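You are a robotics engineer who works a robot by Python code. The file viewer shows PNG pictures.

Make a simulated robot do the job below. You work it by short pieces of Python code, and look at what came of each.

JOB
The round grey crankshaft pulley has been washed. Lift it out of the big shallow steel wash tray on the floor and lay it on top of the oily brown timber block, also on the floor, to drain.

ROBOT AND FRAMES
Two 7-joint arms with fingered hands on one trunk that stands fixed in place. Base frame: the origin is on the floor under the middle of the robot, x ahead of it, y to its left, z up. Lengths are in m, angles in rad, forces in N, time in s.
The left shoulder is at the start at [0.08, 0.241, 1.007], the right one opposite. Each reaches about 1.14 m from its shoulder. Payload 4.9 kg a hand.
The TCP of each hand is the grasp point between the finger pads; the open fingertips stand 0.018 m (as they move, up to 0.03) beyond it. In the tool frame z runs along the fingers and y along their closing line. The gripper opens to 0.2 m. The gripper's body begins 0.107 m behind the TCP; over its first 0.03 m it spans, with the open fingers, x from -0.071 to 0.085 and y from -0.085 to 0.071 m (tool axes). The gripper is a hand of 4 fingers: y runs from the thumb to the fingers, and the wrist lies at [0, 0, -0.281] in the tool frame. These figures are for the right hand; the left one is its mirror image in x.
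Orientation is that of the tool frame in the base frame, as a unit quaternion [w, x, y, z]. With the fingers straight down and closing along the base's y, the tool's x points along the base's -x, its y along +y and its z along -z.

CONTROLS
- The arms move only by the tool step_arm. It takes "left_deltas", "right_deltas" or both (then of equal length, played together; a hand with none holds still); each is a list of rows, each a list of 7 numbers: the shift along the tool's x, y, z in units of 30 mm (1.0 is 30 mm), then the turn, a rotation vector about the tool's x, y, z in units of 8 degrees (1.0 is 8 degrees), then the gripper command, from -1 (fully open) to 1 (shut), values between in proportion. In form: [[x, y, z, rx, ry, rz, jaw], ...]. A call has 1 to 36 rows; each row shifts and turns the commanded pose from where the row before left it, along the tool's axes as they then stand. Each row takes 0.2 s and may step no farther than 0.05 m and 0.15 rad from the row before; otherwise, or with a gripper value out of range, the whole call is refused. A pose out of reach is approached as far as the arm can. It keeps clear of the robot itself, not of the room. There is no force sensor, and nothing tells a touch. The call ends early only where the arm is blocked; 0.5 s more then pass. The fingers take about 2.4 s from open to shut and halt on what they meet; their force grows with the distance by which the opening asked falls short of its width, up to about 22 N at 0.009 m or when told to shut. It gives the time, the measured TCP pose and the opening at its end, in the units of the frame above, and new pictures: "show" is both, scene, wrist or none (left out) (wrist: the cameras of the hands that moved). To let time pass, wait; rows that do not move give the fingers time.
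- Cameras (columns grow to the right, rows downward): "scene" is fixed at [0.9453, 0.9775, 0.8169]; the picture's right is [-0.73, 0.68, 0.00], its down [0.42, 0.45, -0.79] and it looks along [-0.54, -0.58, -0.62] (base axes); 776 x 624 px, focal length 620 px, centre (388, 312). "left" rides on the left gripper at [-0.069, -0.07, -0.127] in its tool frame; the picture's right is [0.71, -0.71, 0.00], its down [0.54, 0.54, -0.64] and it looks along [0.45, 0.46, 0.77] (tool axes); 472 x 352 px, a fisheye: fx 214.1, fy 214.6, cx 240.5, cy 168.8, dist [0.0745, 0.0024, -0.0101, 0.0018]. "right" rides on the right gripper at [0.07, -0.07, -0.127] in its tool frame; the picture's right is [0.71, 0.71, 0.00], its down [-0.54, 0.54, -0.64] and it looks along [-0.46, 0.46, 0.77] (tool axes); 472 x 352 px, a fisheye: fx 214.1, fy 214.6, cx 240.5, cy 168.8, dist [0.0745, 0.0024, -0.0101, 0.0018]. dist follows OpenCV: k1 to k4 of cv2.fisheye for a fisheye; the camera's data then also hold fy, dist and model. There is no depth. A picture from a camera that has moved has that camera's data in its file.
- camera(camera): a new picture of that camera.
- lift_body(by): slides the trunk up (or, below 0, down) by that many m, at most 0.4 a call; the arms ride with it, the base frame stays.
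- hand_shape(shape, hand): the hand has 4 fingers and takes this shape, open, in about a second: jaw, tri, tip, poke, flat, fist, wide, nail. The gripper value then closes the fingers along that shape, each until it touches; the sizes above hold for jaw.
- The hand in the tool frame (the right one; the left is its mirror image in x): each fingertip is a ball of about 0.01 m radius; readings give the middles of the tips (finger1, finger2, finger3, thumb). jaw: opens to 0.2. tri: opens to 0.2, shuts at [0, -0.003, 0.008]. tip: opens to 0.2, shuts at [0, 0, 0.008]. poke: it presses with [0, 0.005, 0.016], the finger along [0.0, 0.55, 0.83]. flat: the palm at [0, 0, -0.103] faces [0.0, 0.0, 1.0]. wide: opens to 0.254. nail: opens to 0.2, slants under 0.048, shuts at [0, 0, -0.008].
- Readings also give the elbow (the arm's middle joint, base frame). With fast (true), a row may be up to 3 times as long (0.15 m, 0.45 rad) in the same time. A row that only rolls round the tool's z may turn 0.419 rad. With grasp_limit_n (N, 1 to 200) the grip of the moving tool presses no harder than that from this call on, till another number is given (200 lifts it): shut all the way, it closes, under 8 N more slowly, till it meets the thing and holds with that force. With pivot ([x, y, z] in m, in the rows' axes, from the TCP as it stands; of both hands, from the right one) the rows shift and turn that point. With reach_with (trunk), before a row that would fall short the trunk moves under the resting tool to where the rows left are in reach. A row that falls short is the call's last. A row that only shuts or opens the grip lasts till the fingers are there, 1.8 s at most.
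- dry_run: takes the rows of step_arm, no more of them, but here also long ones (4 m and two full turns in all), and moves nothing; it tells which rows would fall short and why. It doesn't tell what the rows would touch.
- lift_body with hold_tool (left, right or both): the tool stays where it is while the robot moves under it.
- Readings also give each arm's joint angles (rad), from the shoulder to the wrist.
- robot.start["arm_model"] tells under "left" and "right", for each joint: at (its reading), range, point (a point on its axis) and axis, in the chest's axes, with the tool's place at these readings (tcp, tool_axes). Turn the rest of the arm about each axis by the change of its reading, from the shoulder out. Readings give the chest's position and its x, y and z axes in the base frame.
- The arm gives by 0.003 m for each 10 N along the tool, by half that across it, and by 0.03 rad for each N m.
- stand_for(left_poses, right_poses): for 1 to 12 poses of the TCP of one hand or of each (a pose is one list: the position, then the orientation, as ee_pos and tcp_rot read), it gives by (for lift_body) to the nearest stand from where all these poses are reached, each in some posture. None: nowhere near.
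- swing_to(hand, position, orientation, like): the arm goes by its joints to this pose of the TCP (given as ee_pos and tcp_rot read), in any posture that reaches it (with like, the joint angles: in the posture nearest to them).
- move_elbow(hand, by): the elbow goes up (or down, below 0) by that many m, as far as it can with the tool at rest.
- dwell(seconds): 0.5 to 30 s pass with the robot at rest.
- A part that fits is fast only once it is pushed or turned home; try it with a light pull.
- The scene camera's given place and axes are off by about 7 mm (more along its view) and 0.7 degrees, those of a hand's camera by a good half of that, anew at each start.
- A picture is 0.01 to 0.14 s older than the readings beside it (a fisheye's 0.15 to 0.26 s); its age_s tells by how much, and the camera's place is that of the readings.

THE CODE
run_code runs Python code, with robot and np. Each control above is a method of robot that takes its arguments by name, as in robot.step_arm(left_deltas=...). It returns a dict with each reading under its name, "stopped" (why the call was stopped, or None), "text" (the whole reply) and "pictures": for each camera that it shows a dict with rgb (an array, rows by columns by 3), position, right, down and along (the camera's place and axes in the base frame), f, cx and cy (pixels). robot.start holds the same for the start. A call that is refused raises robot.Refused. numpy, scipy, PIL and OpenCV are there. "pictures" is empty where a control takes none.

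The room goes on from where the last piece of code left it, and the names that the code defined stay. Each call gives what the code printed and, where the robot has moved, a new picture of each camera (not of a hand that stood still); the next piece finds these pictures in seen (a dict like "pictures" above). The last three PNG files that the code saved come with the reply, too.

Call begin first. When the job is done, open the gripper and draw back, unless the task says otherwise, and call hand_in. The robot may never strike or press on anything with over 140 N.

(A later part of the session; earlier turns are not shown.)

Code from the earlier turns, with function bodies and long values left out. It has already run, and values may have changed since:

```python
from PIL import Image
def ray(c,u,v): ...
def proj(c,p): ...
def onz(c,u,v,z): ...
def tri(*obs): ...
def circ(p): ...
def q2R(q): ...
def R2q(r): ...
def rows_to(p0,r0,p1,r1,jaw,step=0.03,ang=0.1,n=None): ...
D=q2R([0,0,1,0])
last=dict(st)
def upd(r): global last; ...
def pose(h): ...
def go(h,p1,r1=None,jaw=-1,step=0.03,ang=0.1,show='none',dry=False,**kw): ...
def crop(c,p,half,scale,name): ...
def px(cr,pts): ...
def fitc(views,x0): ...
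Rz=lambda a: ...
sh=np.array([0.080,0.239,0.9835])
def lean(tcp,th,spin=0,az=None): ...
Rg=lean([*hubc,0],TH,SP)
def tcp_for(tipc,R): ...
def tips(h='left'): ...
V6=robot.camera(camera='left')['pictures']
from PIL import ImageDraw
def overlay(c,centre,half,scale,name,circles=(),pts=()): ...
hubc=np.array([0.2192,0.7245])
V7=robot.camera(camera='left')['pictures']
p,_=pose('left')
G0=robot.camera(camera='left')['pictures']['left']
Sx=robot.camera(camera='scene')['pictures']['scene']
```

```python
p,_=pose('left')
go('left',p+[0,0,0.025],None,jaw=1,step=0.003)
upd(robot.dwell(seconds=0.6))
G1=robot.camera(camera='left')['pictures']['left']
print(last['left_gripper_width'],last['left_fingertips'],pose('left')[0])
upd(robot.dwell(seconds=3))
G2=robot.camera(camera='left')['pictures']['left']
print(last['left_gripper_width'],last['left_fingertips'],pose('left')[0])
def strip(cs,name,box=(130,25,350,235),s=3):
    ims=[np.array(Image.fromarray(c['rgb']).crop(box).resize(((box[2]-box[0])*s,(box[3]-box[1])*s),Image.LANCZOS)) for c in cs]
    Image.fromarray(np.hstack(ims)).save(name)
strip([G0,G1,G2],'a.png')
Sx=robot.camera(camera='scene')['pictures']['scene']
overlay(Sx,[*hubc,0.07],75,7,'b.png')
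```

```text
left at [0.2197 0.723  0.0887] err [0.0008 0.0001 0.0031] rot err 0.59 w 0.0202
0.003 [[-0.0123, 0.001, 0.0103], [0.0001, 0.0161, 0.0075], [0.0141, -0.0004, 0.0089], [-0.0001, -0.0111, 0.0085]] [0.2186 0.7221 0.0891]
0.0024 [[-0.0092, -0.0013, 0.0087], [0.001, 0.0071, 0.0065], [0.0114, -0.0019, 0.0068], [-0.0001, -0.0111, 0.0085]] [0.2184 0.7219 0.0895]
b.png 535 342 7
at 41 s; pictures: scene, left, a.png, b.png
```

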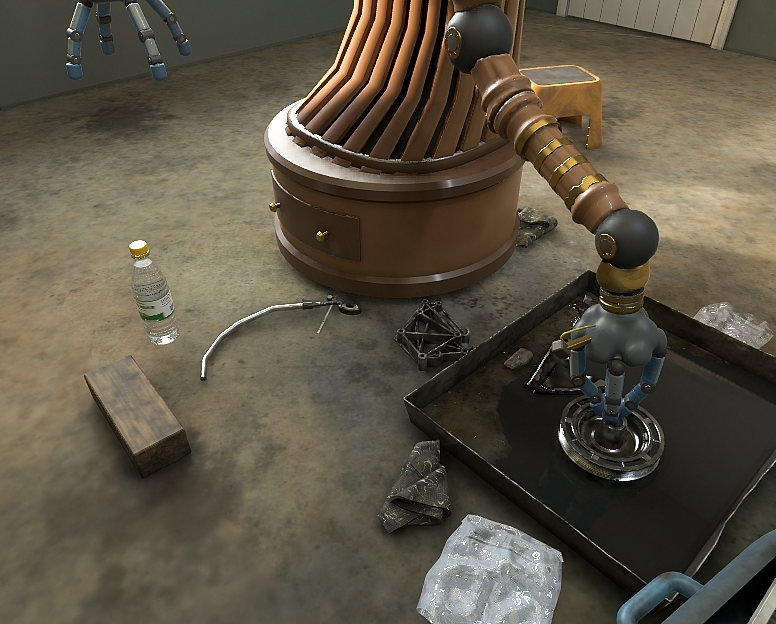

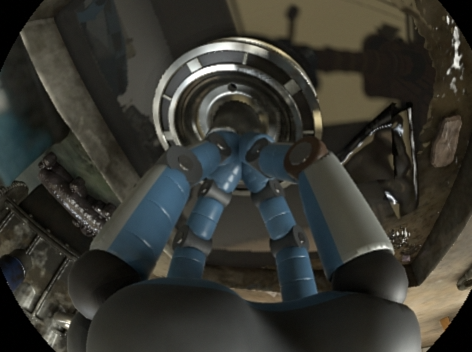

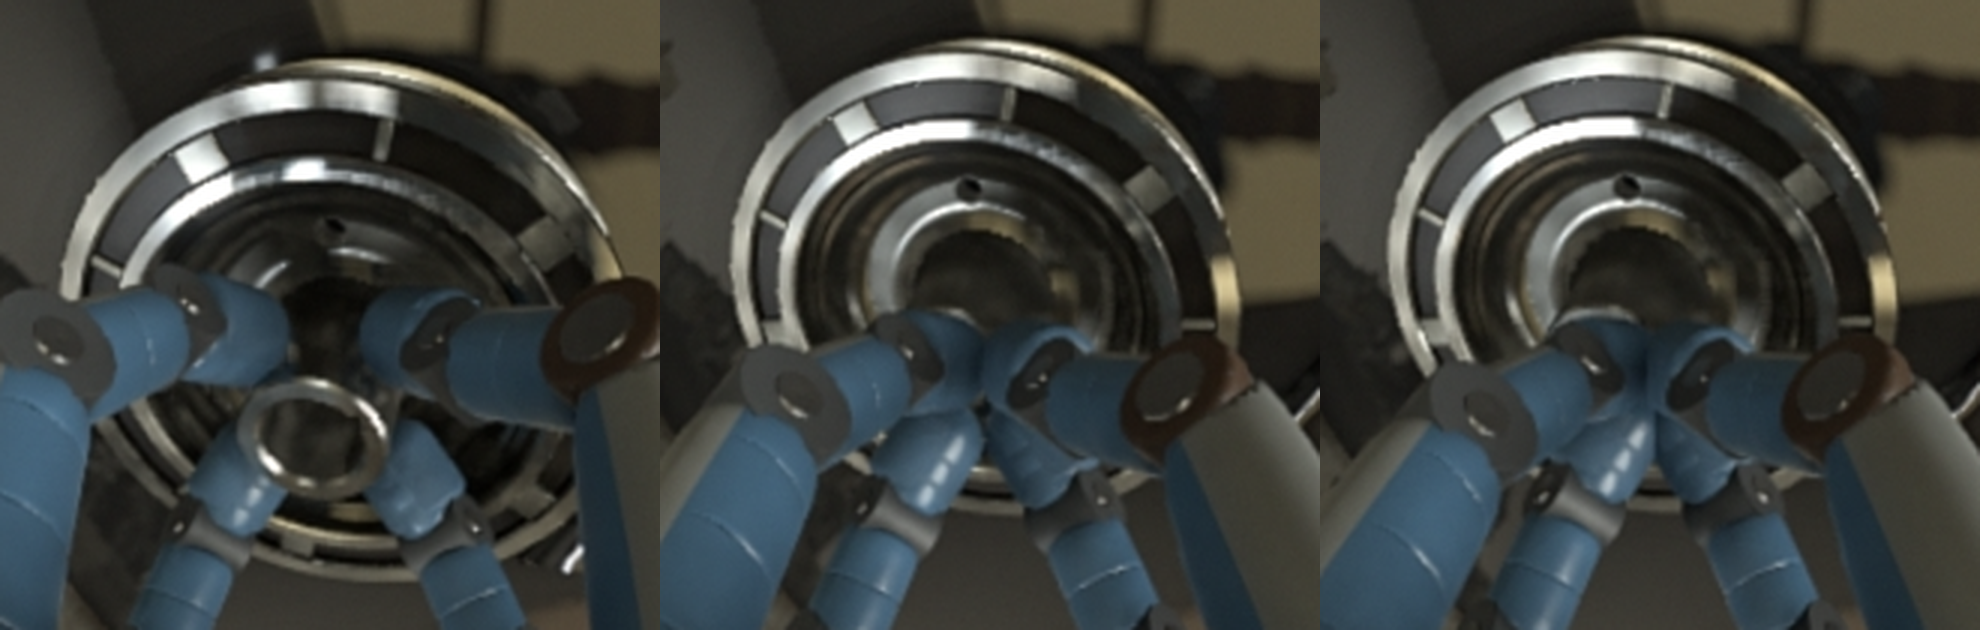

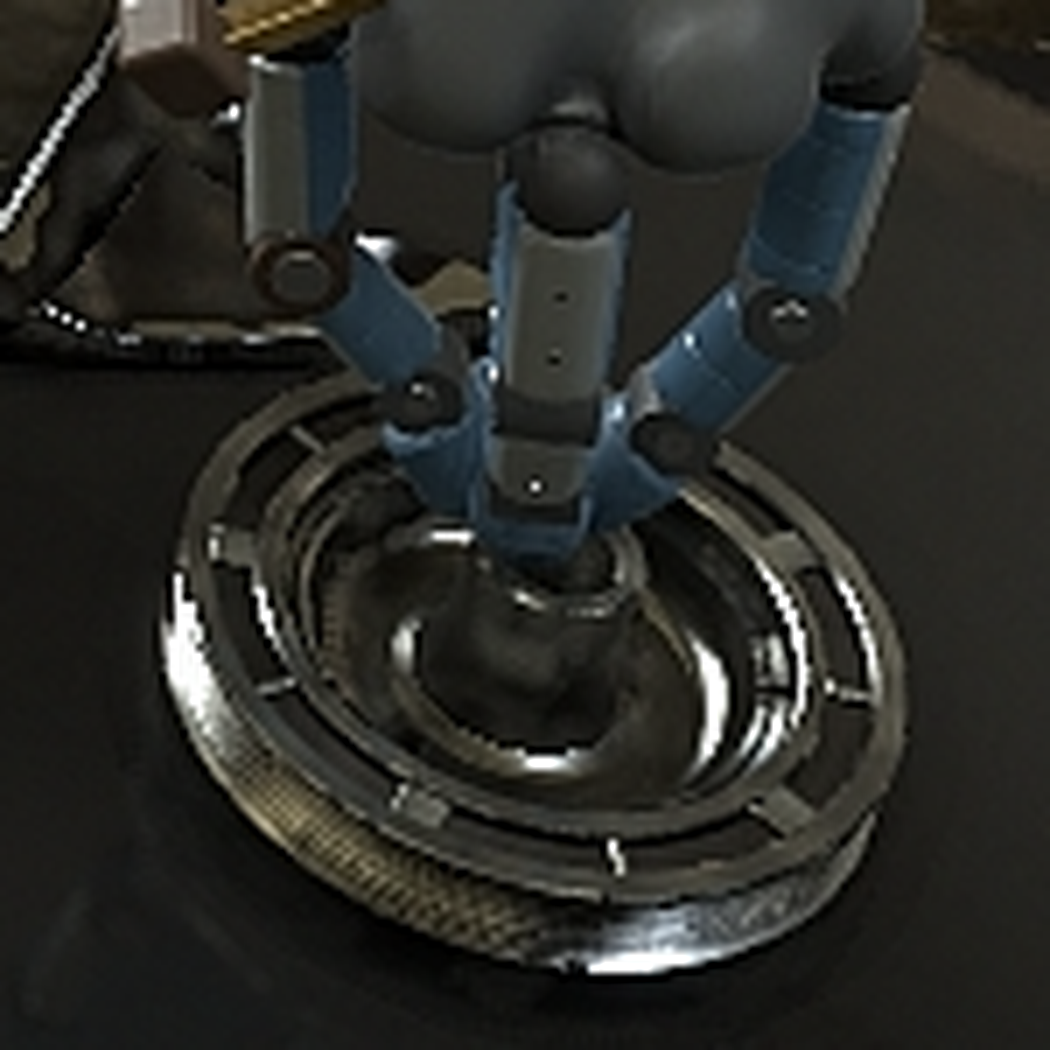

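```python
p,_=pose('left')
go('left',p+[0,0,0.05],None,jaw=1,step=0.02)
upd(robot.step_arm(left_deltas=[[0,0,0,0,0,0,-1]]*2))
def snap(c='left',t=0.6):
    upd(robot.dwell(seconds=t)); return robot.camera(camera=c)['pictures'][c]
go('left',[0.235,0.725,0.14],Rz(30)*D)
W1=snap()
go('left',[0.32,0.72,0.11],Rz(45)*D)
W2=snap()
print(tips())
Image.fromarray(W1['rgb']).resize((1416,1056),Image.LANCZOS).save('a.png')
def gam(a,g=0.6): return (255*(a/255.)**g).astype(np.uint8)
Image.fromarray(gam(W2['rgb'])).resize((1416,1056),Image.LANCZOS).save('b.png')
```

```text
left at [0.2191 0.7209 0.1363] err [ 0.0007 -0.001  -0.0032] rot err 0.0 w 0.0024
left at [0.2361 0.7265 0.1402] err [0.0011 0.0015 0.0002] rot err 0.23 w 0.1996
left at [0.3188 0.7189 0.1107] err [-0.0012 -0.0011  0.0007] rot err 0.4 w 0.1996
[[0.3968 0.7957 0.1009]
 [0.242  0.7968 0.1015]
 [0.2425 0.6421 0.102 ]
 [0.3973 0.6421 0.1019]]
at 47 s; pictures: scene, left, a.png, b.png
```

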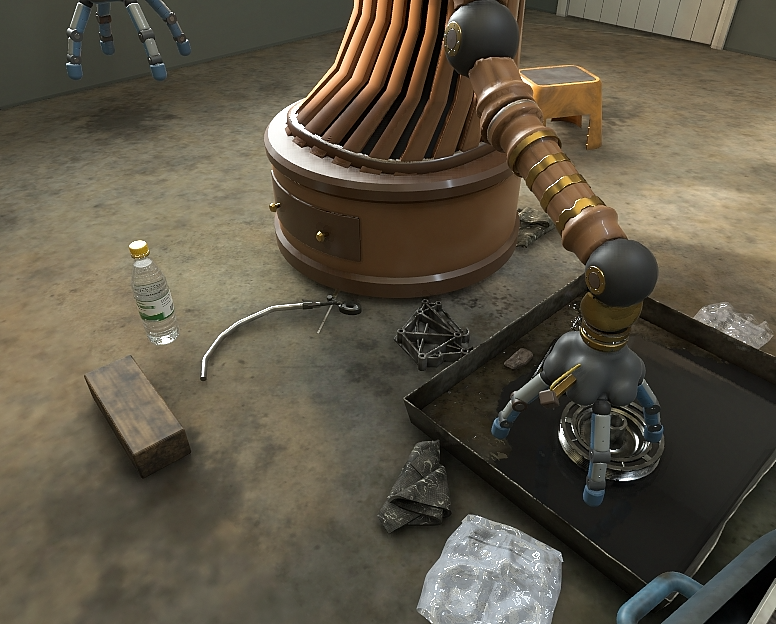

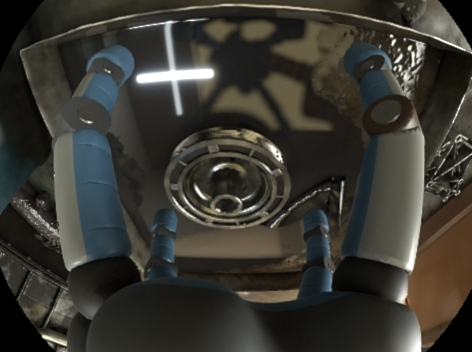

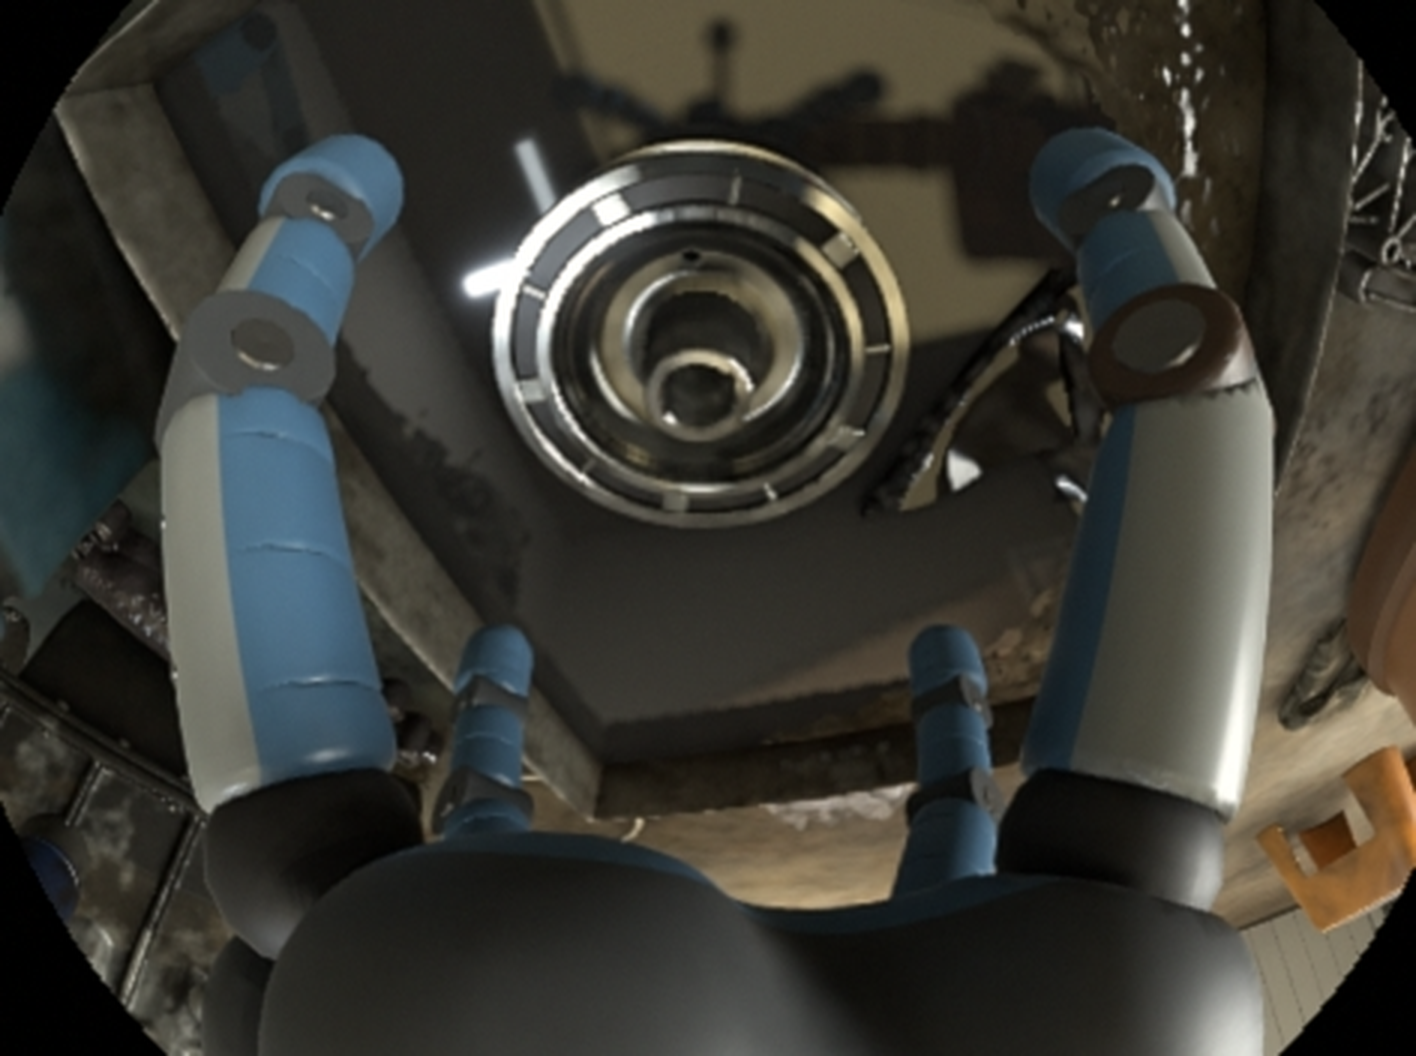

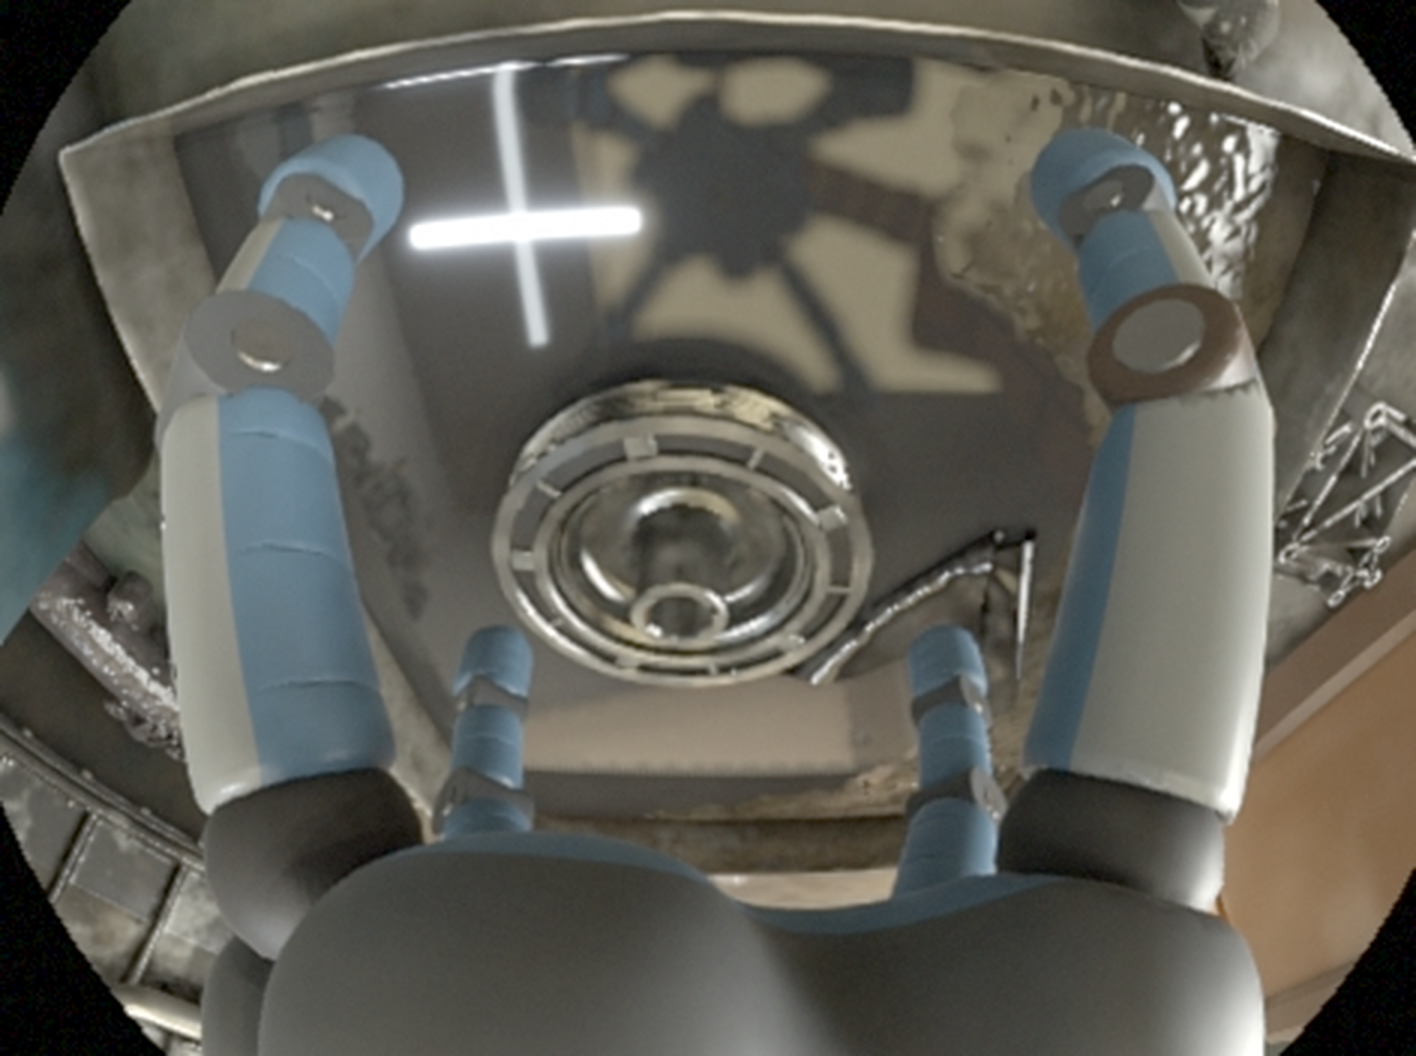

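```python
s3=(0,0,3)
rimW1=px(s3,[(492,340),(910,340),(700,528),(545,468),(857,468),(545,212),(855,212)])
rimW2=px(s3,[(492,555),(874,555),(683,686),(683,417),(545,650),(822,648),(545,462),(822,462)])
hubW1=px(s3,[(647,393),(753,393),(700,348),(700,441)])
hubW2=px(s3,[(630,615),(729,615),(680,583),(680,648)])
rf=fitc([(W1,rimW1),(W2,rimW2)],[.22,.72,.05,.08]);print('rim',rf)
print('hub',fitc([(W1,hubW1),(W2,hubW2)],[.22,.72,.07,.02]))
cx,cy=rf[0][:2]
for nm,uv in dict(lower=(680,381),refl=(680,340)).items():
    print(nm,[(z,round(np.linalg.norm(onz(W2,*px(s3,[uv])[0],z)[:2]-[cx,cy]),4)) for z in (-0.02,-0.01,0,0.01,0.02,0.025,0.03,0.035)])
T=tips()
W2g=dict(W2);W2g['rgb']=gam(W2['rgb'],0.55)
pp=[]
for z0 in (0.0,0.01,0.02):
    pp+= [[t[0],t[1],2*z0-t[2]] for t in T]
overlay(W2g,[cx+0.06,cy,0.0],115,6,'a.png',[(cx,cy,rf[0][2],rf[0][3])],pp)
for q in pp: print(q[2],proj(W2,q))
```

```text
rim (array([0.2268, 0.7371, 0.0573, 0.0781]), np.float64(0.0014715685457241865))
hub (array([0.2253, 0.7366, 0.0753, 0.019 ]), np.float64(0.0005611016760716916))
lower [(-0.02, np.float64(0.0493)), (-0.01, np.float64(0.0548)), (0, np.float64(0.0603)), (0.01, np.float64(0.0658)), (0.02, np.float64(0.0713)), (0.025, np.float64(0.0741)), (0.03, np.float64(0.0769)), (0.035, np.float64(0.0796))]
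refl [(-0.02, np.float64(0.0698)), (-0.01, np.float64(0.0745)), (0, np.float64(0.0792)), (0.01, np.float64(0.0839)), (0.02, np.float64(0.0887)), (0.025, np.float64(0.091)), (0.03, np.float64(0.0934)), (0.035, np.float64(0.0958))]
a.png 111 11 6
-0.10088123100684003 [188.6024  30.0201]
-0.10148661020984252 [197.3854 121.661 ]
-0.10201780710651774 [284.0782 121.3974]
-0.10191312611158125 [293.8455  29.8167]
-0.08088123100684003 [185.5279  31.1718]
-0.08148661020984252 [195.4628 127.121 ]
-0.08201780710651774 [286.0265 126.8393]
-0.08191312611158125 [297.0001  30.9594]
-0.06088123100684003 [182.0734  32.4871]
-0.06148661020984252 [193.3804 133.1069]
-0.06201780710651774 [288.1366 132.8048]
-0.06191312611158125 [300.5422  32.2645]
at 47 s; pictures: a.png
```

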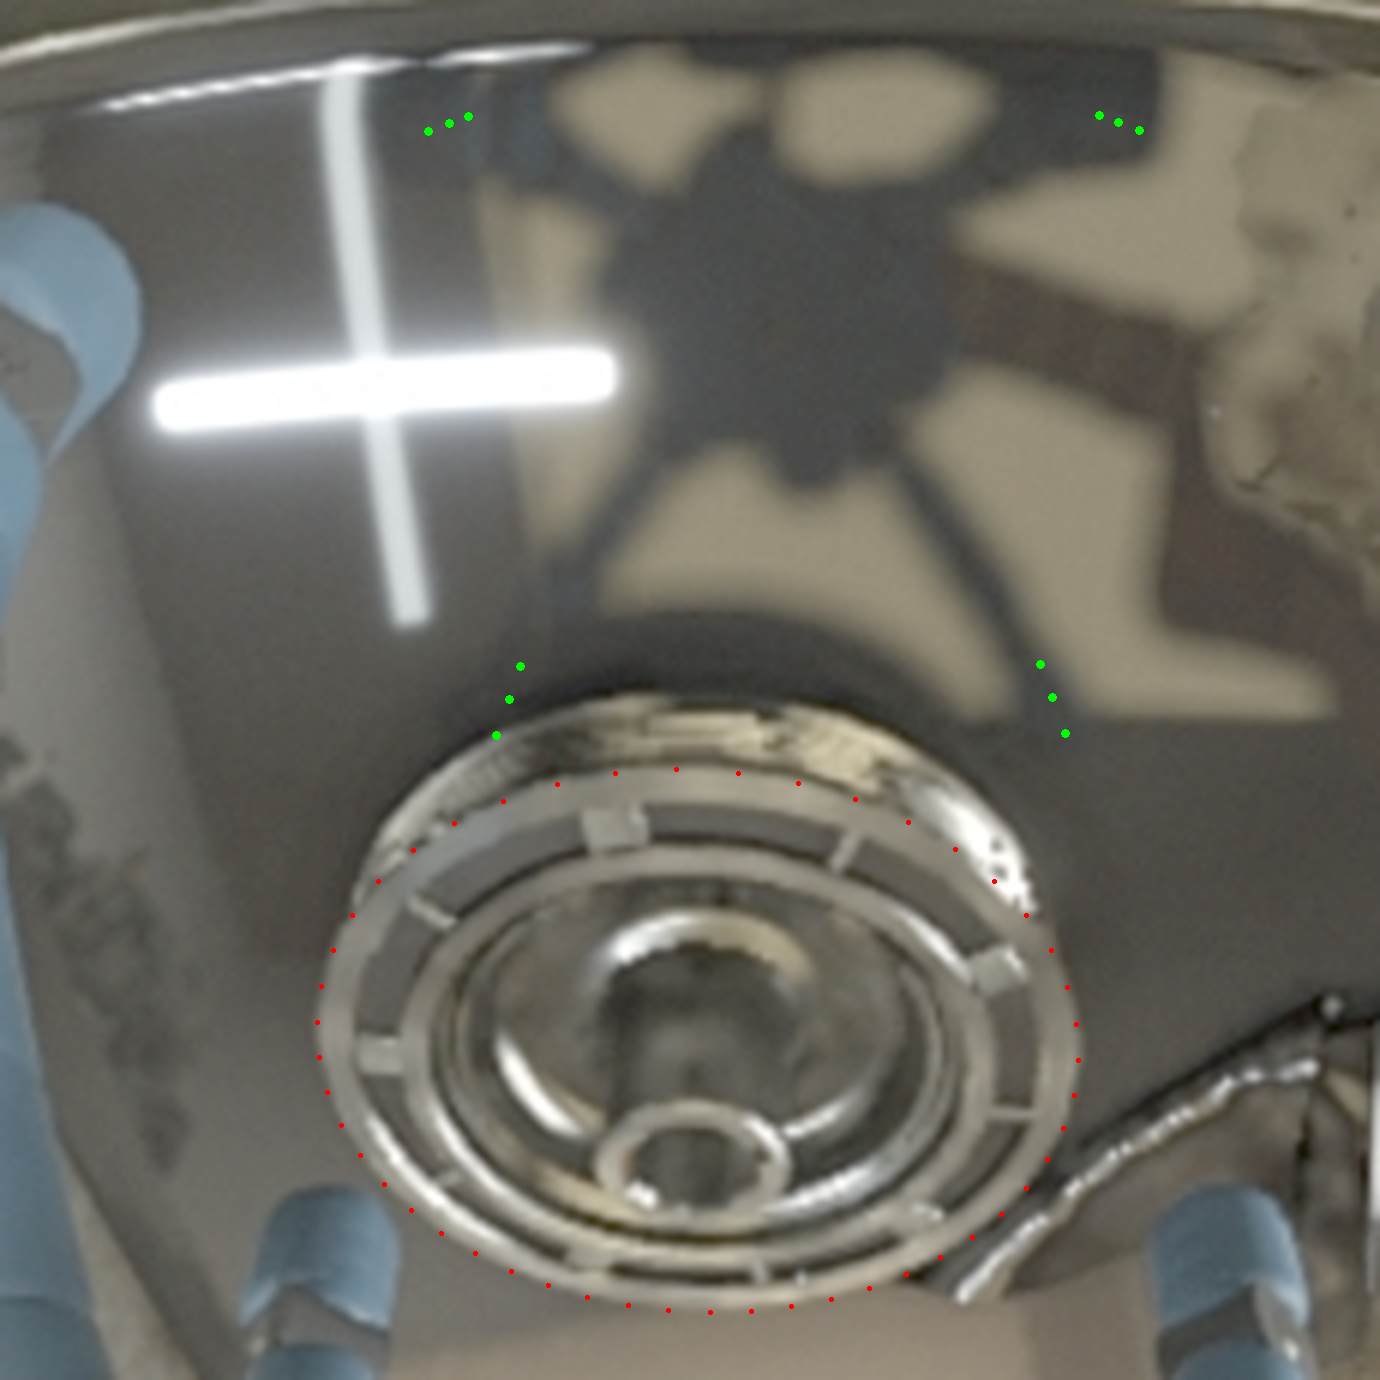

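```python
pc=np.array([0.2255,0.7365])
for uv in [(865,512),(895,460),(940,400),(990,340),(1060,275),(910,510)]:
    p=onz(W1,*px(s3,[uv])[0],0.015);d=p[:2]-pc
    print(p,round(np.linalg.norm(d),3),round(np.degrees(np.arctan2(d[1],d[0])),1))
print('radial az',np.degrees(np.arctan2(*(pc-sh[:2])[::-1])))
go('left',[0.30,0.70,0.20],Rz(20)*D)
upd(robot.step_arm(left_deltas=[[0,0,0,0,0,0,-0.5]]*2))
Sa=snap('scene');print(last['left_gripper_width'],last['left_fingertips'])
upd(robot.hand_shape(shape='wide',hand='left'))
upd(robot.step_arm(left_deltas=[[0,0,0,0,0,0,1-2*0.15/0.254]]*2))
Sb=snap('scene',1.0);print(last['left_gripper_width'],last['left_fingertips'])
u,v=proj(Sa,pose('left')[0]+[0,0,0.04]).astype(int)
strip([Sa,Sb],'a.png',(u-100,v-90,u+100,v+90),5)
```

```text
[0.1049 0.6836 0.015 ] 0.132 -156.3
[0.1345 0.6648 0.015 ] 0.116 -141.8
[0.1637 0.6401 0.015 ] 0.114 -122.7
[0.1898 0.6148 0.015 ] 0.127 -106.3
[0.215 0.581 0.015] 0.156 -93.9
[0.0999 0.6599 0.015 ] 0.147 -148.6
radial az 73.69779121653572
left at [0.2995 0.7007 0.2015] err [-0.0005  0.0007  0.0015] rot err 0.17 w 0.1996
0.1504 [[-0.0855, -0.0001, 0.0077], [0.0005, 0.0843, 0.0077], [0.0842, -0.0003, 0.0084], [0.0001, -0.0849, 0.0092]]
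0.1488 [[-0.0853, -0.0005, 0.0082], [0.0, 0.0851, 0.0077], [0.085, -0.0002, 0.0076], [-0.0005, -0.0849, 0.0077]]
at 55 s; pictures: scene, left, a.png
```

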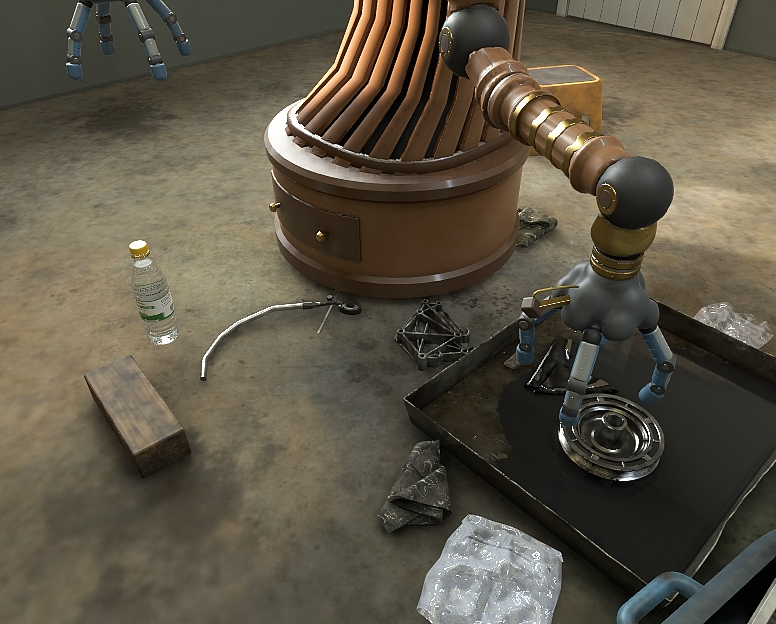

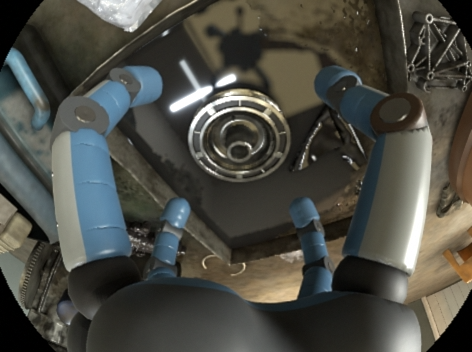

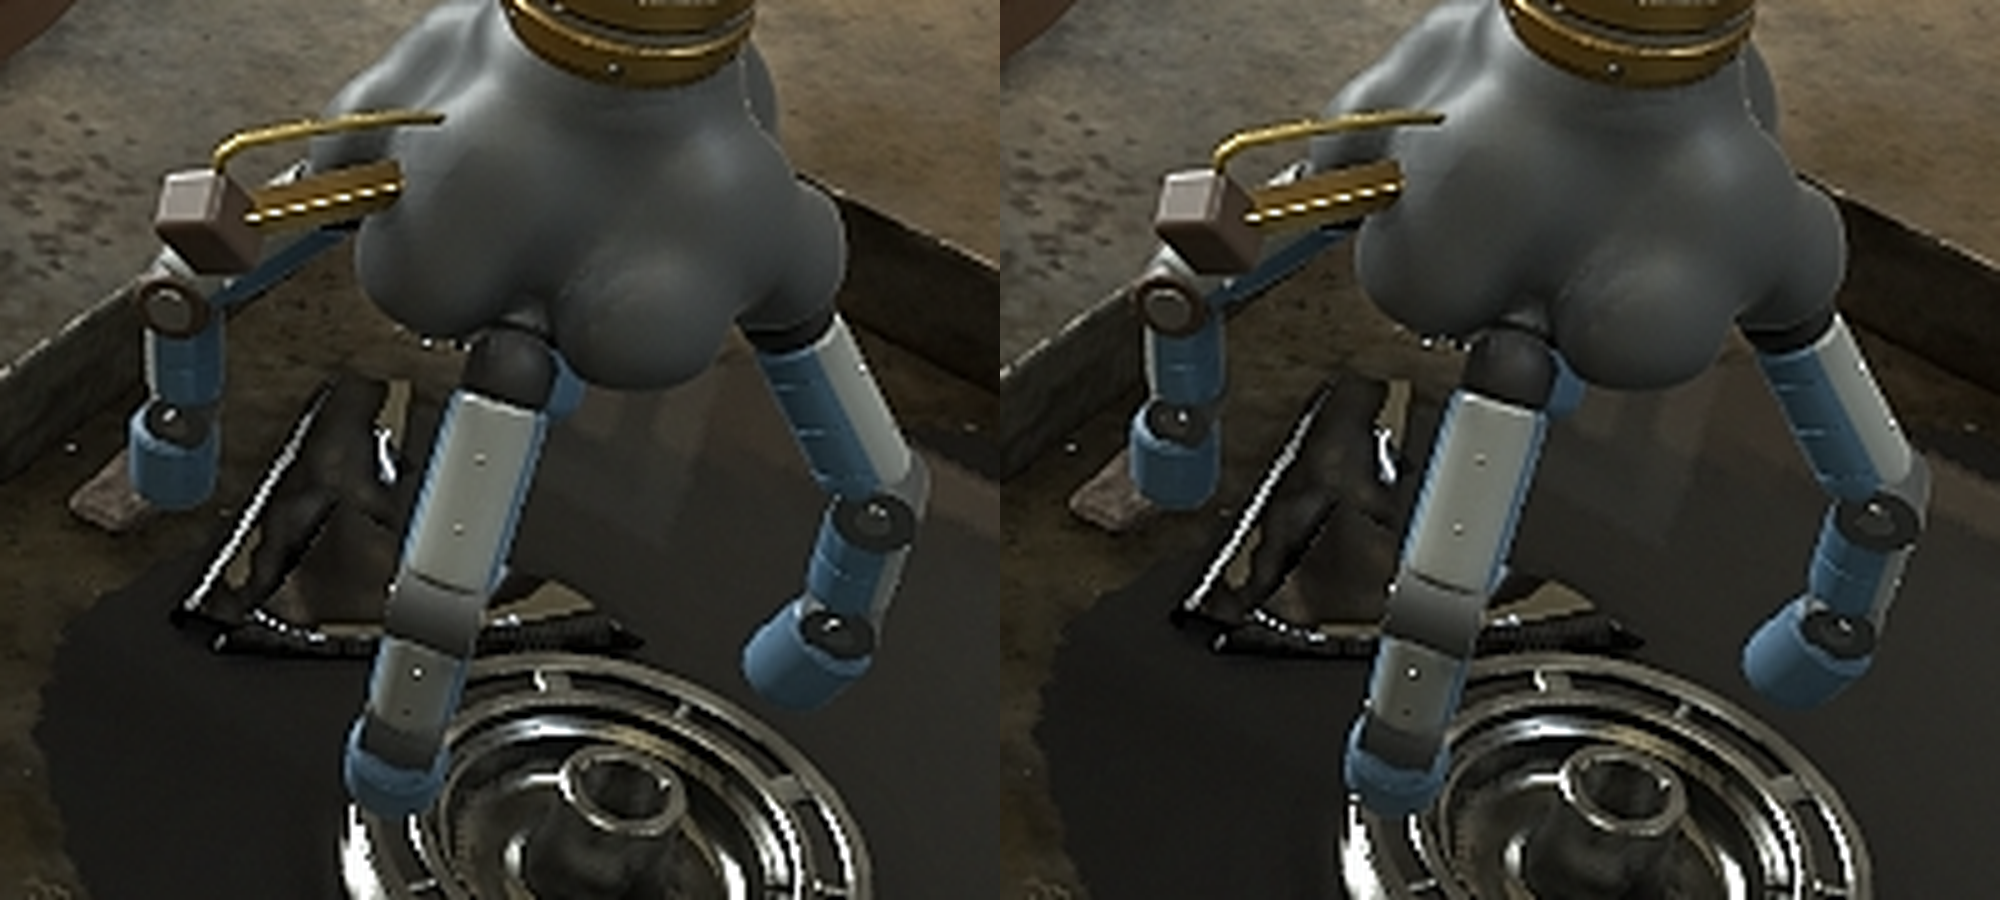

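```python
upd(robot.hand_shape(shape='jaw',hand='left'))
PHI=8
Rg=lean([*pc,0],PHI,-45,az=62)
jw=lambda w:1-10*w
go('left',tcp_for([*pc,0.13],Rg),Rg,jaw=jw(0.186))
print(go('left',tcp_for([*pc,0.025],Rg),Rg,jaw=jw(0.186),dry=True))
go('left',tcp_for([*pc,0.075],Rg),Rg,jaw=jw(0.186),step=0.012)
X1=snap()
print(tips(),tips().mean(0))
overlay(X1,[*pc,0.06],160,4,'a.png',[(*pc,0.074,0.019),(*pc,0.055,0.079)],tips())
Sx=robot.camera(camera='scene')['pictures']['scene']
overlay(Sx,[*pc,0.06],90,6,'b.png')
```

```text
left at [0.2242 0.7358 0.1363] err [-0.0008  0.0003 -0.0016] rot err 0.3 w 0.1851
every row is in reach
left fingertips at the last pose, as now bent (base frame): [[0.323, 0.764, 0.036], [0.196, 0.832, 0.035], [0.129, 0.706, 0.015], [0.256, 0.637, 0.015]]
left at [0.224  0.7352 0.0837] err [-0.001  -0.0003  0.0008] rot err 0.27 w 0.1854
[[0.3219 0.7654 0.0863]
 [0.194  0.8337 0.0859]
 [0.1272 0.7057 0.0661]
 [0.2558 0.6377 0.0662]] [0.2247 0.7356 0.0762]
a.png 82 -16 4
b.png 523 337 6
at 59 s; pictures: scene, left, a.png, b.png
```

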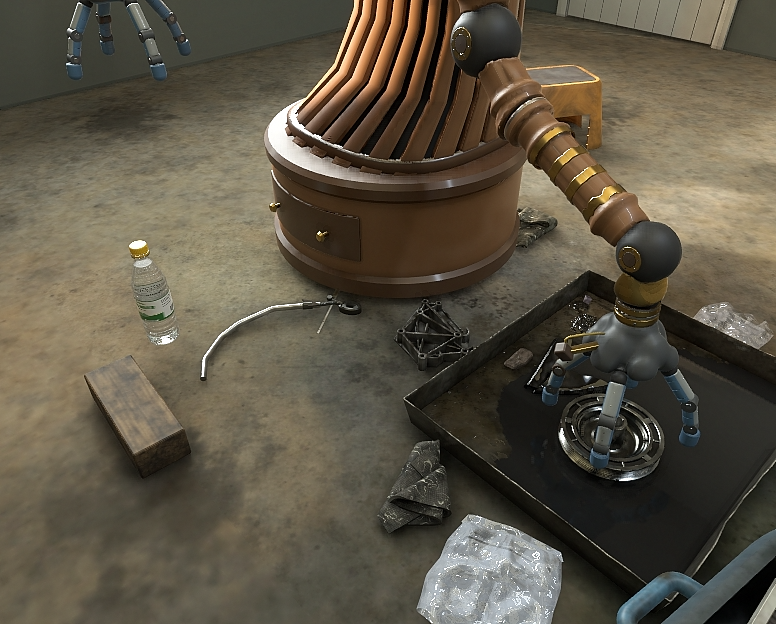

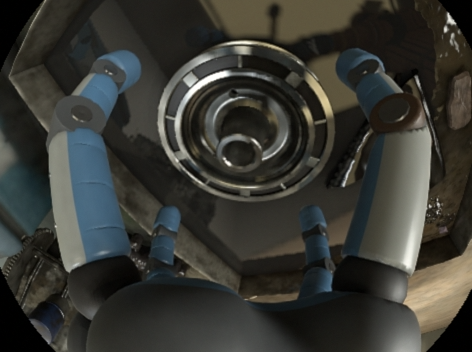

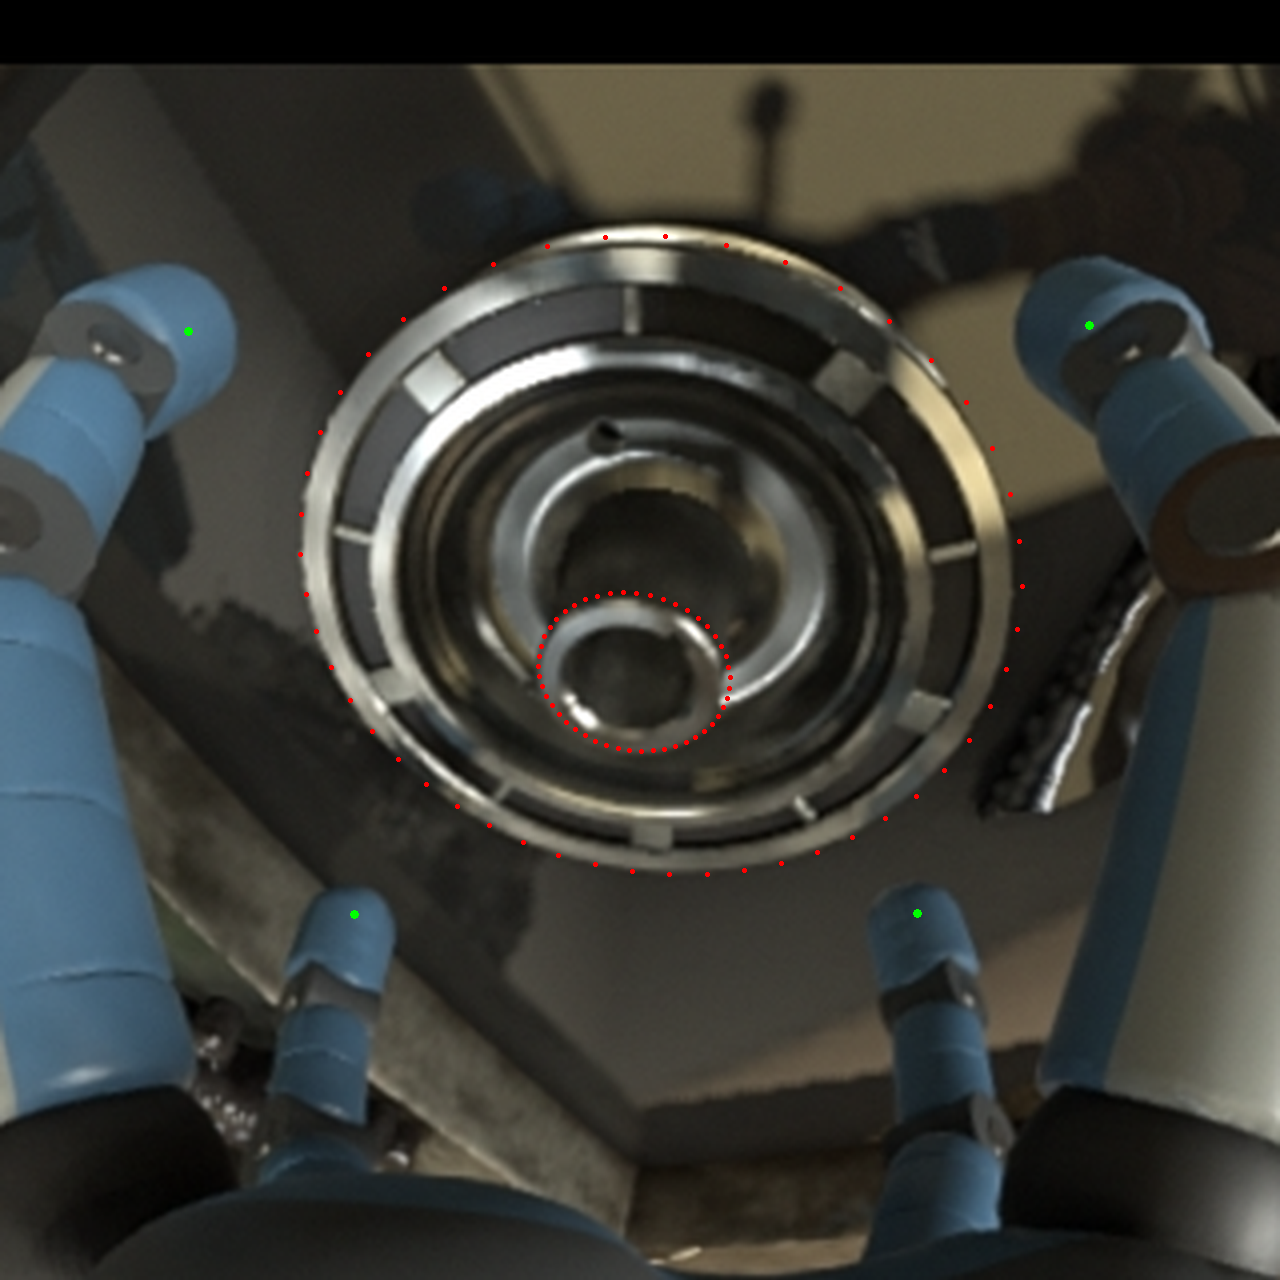

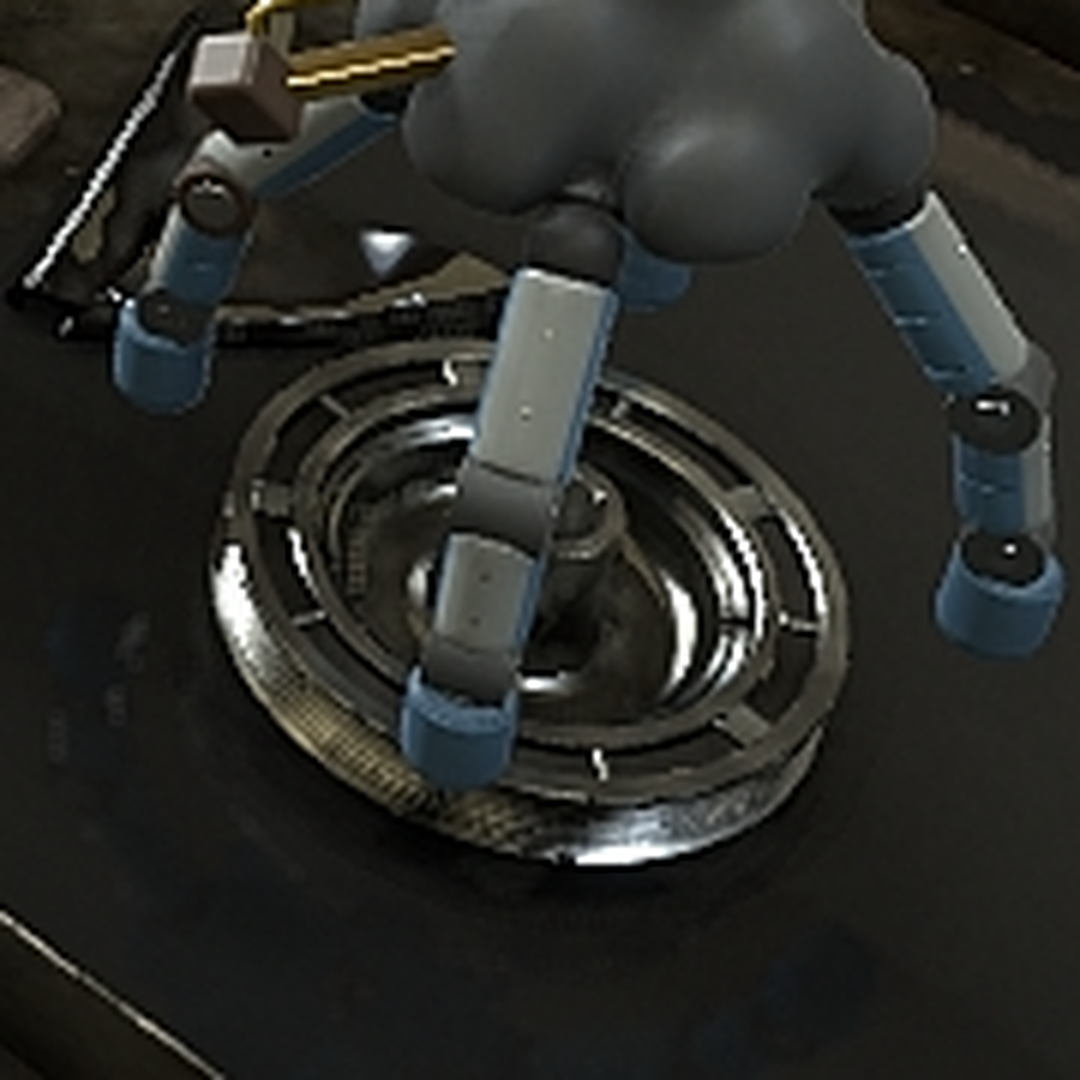

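```python
def rel(d,jaw,step=0.005,**kw):
    p,_=pose('left'); return go('left',p+np.array(d),None,jaw=jaw,step=step,**kw)
rel([0.0008,0.0009,-0.045],jw(0.186),0.006)
upd(robot.dwell(seconds=0.5))
print(tips(),tips().mean(0),last['left_fingertips'])
Sa=robot.camera(camera='scene')['pictures']['scene']
upd(robot.step_arm(left_deltas=[[0,0,0,0,0,0,jw(0.175)],[0,0,0,0,0,0,jw(0.166)],[0,0,0,0,0,0,jw(0.158)],[0,0,0,0,0,0,1.0]]))
G0=snap('left',1.0)
print(last['left_gripper_width'],last['left_fingertips'],pose('left')[0]);print(tips())
Sb=robot.camera(camera='scene')['pictures']['scene']
strip([Sa,Sb],'a.png',(520,350,710,510),5)
Image.fromarray(G0['rgb']).resize((1416,1056),Image.LANCZOS).save('b.png')
```

```text
left at [0.2268 0.7354 0.0387] err [ 0.002  -0.0005 -0.0002] rot err 0.16 w 0.1854
[[0.3248 0.7658 0.0408]
 [0.1969 0.8341 0.0404]
 [0.1301 0.7061 0.0206]
 [0.2587 0.6381 0.0207]] [0.2276 0.736  0.0307] [[-0.1023, -0.0001, 0.0076], [-0.0002, 0.1029, 0.008], [0.1024, -0.0006, 0.0078], [-0.0004, -0.1036, 0.0078]]
0.1533 [[-0.0845, 0.0002, 0.0087], [-0.0003, 0.0865, 0.0092], [0.086, -0.0003, 0.0092], [0.0002, -0.0854, 0.0085]] [0.2268 0.7345 0.0372]
[[0.308  0.7595 0.0377]
 [0.2026 0.818  0.0365]
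 [0.1456 0.7112 0.0189]
 [0.2521 0.6542 0.0205]]
at 65 s; pictures: scene, left, a.png, b.png
```

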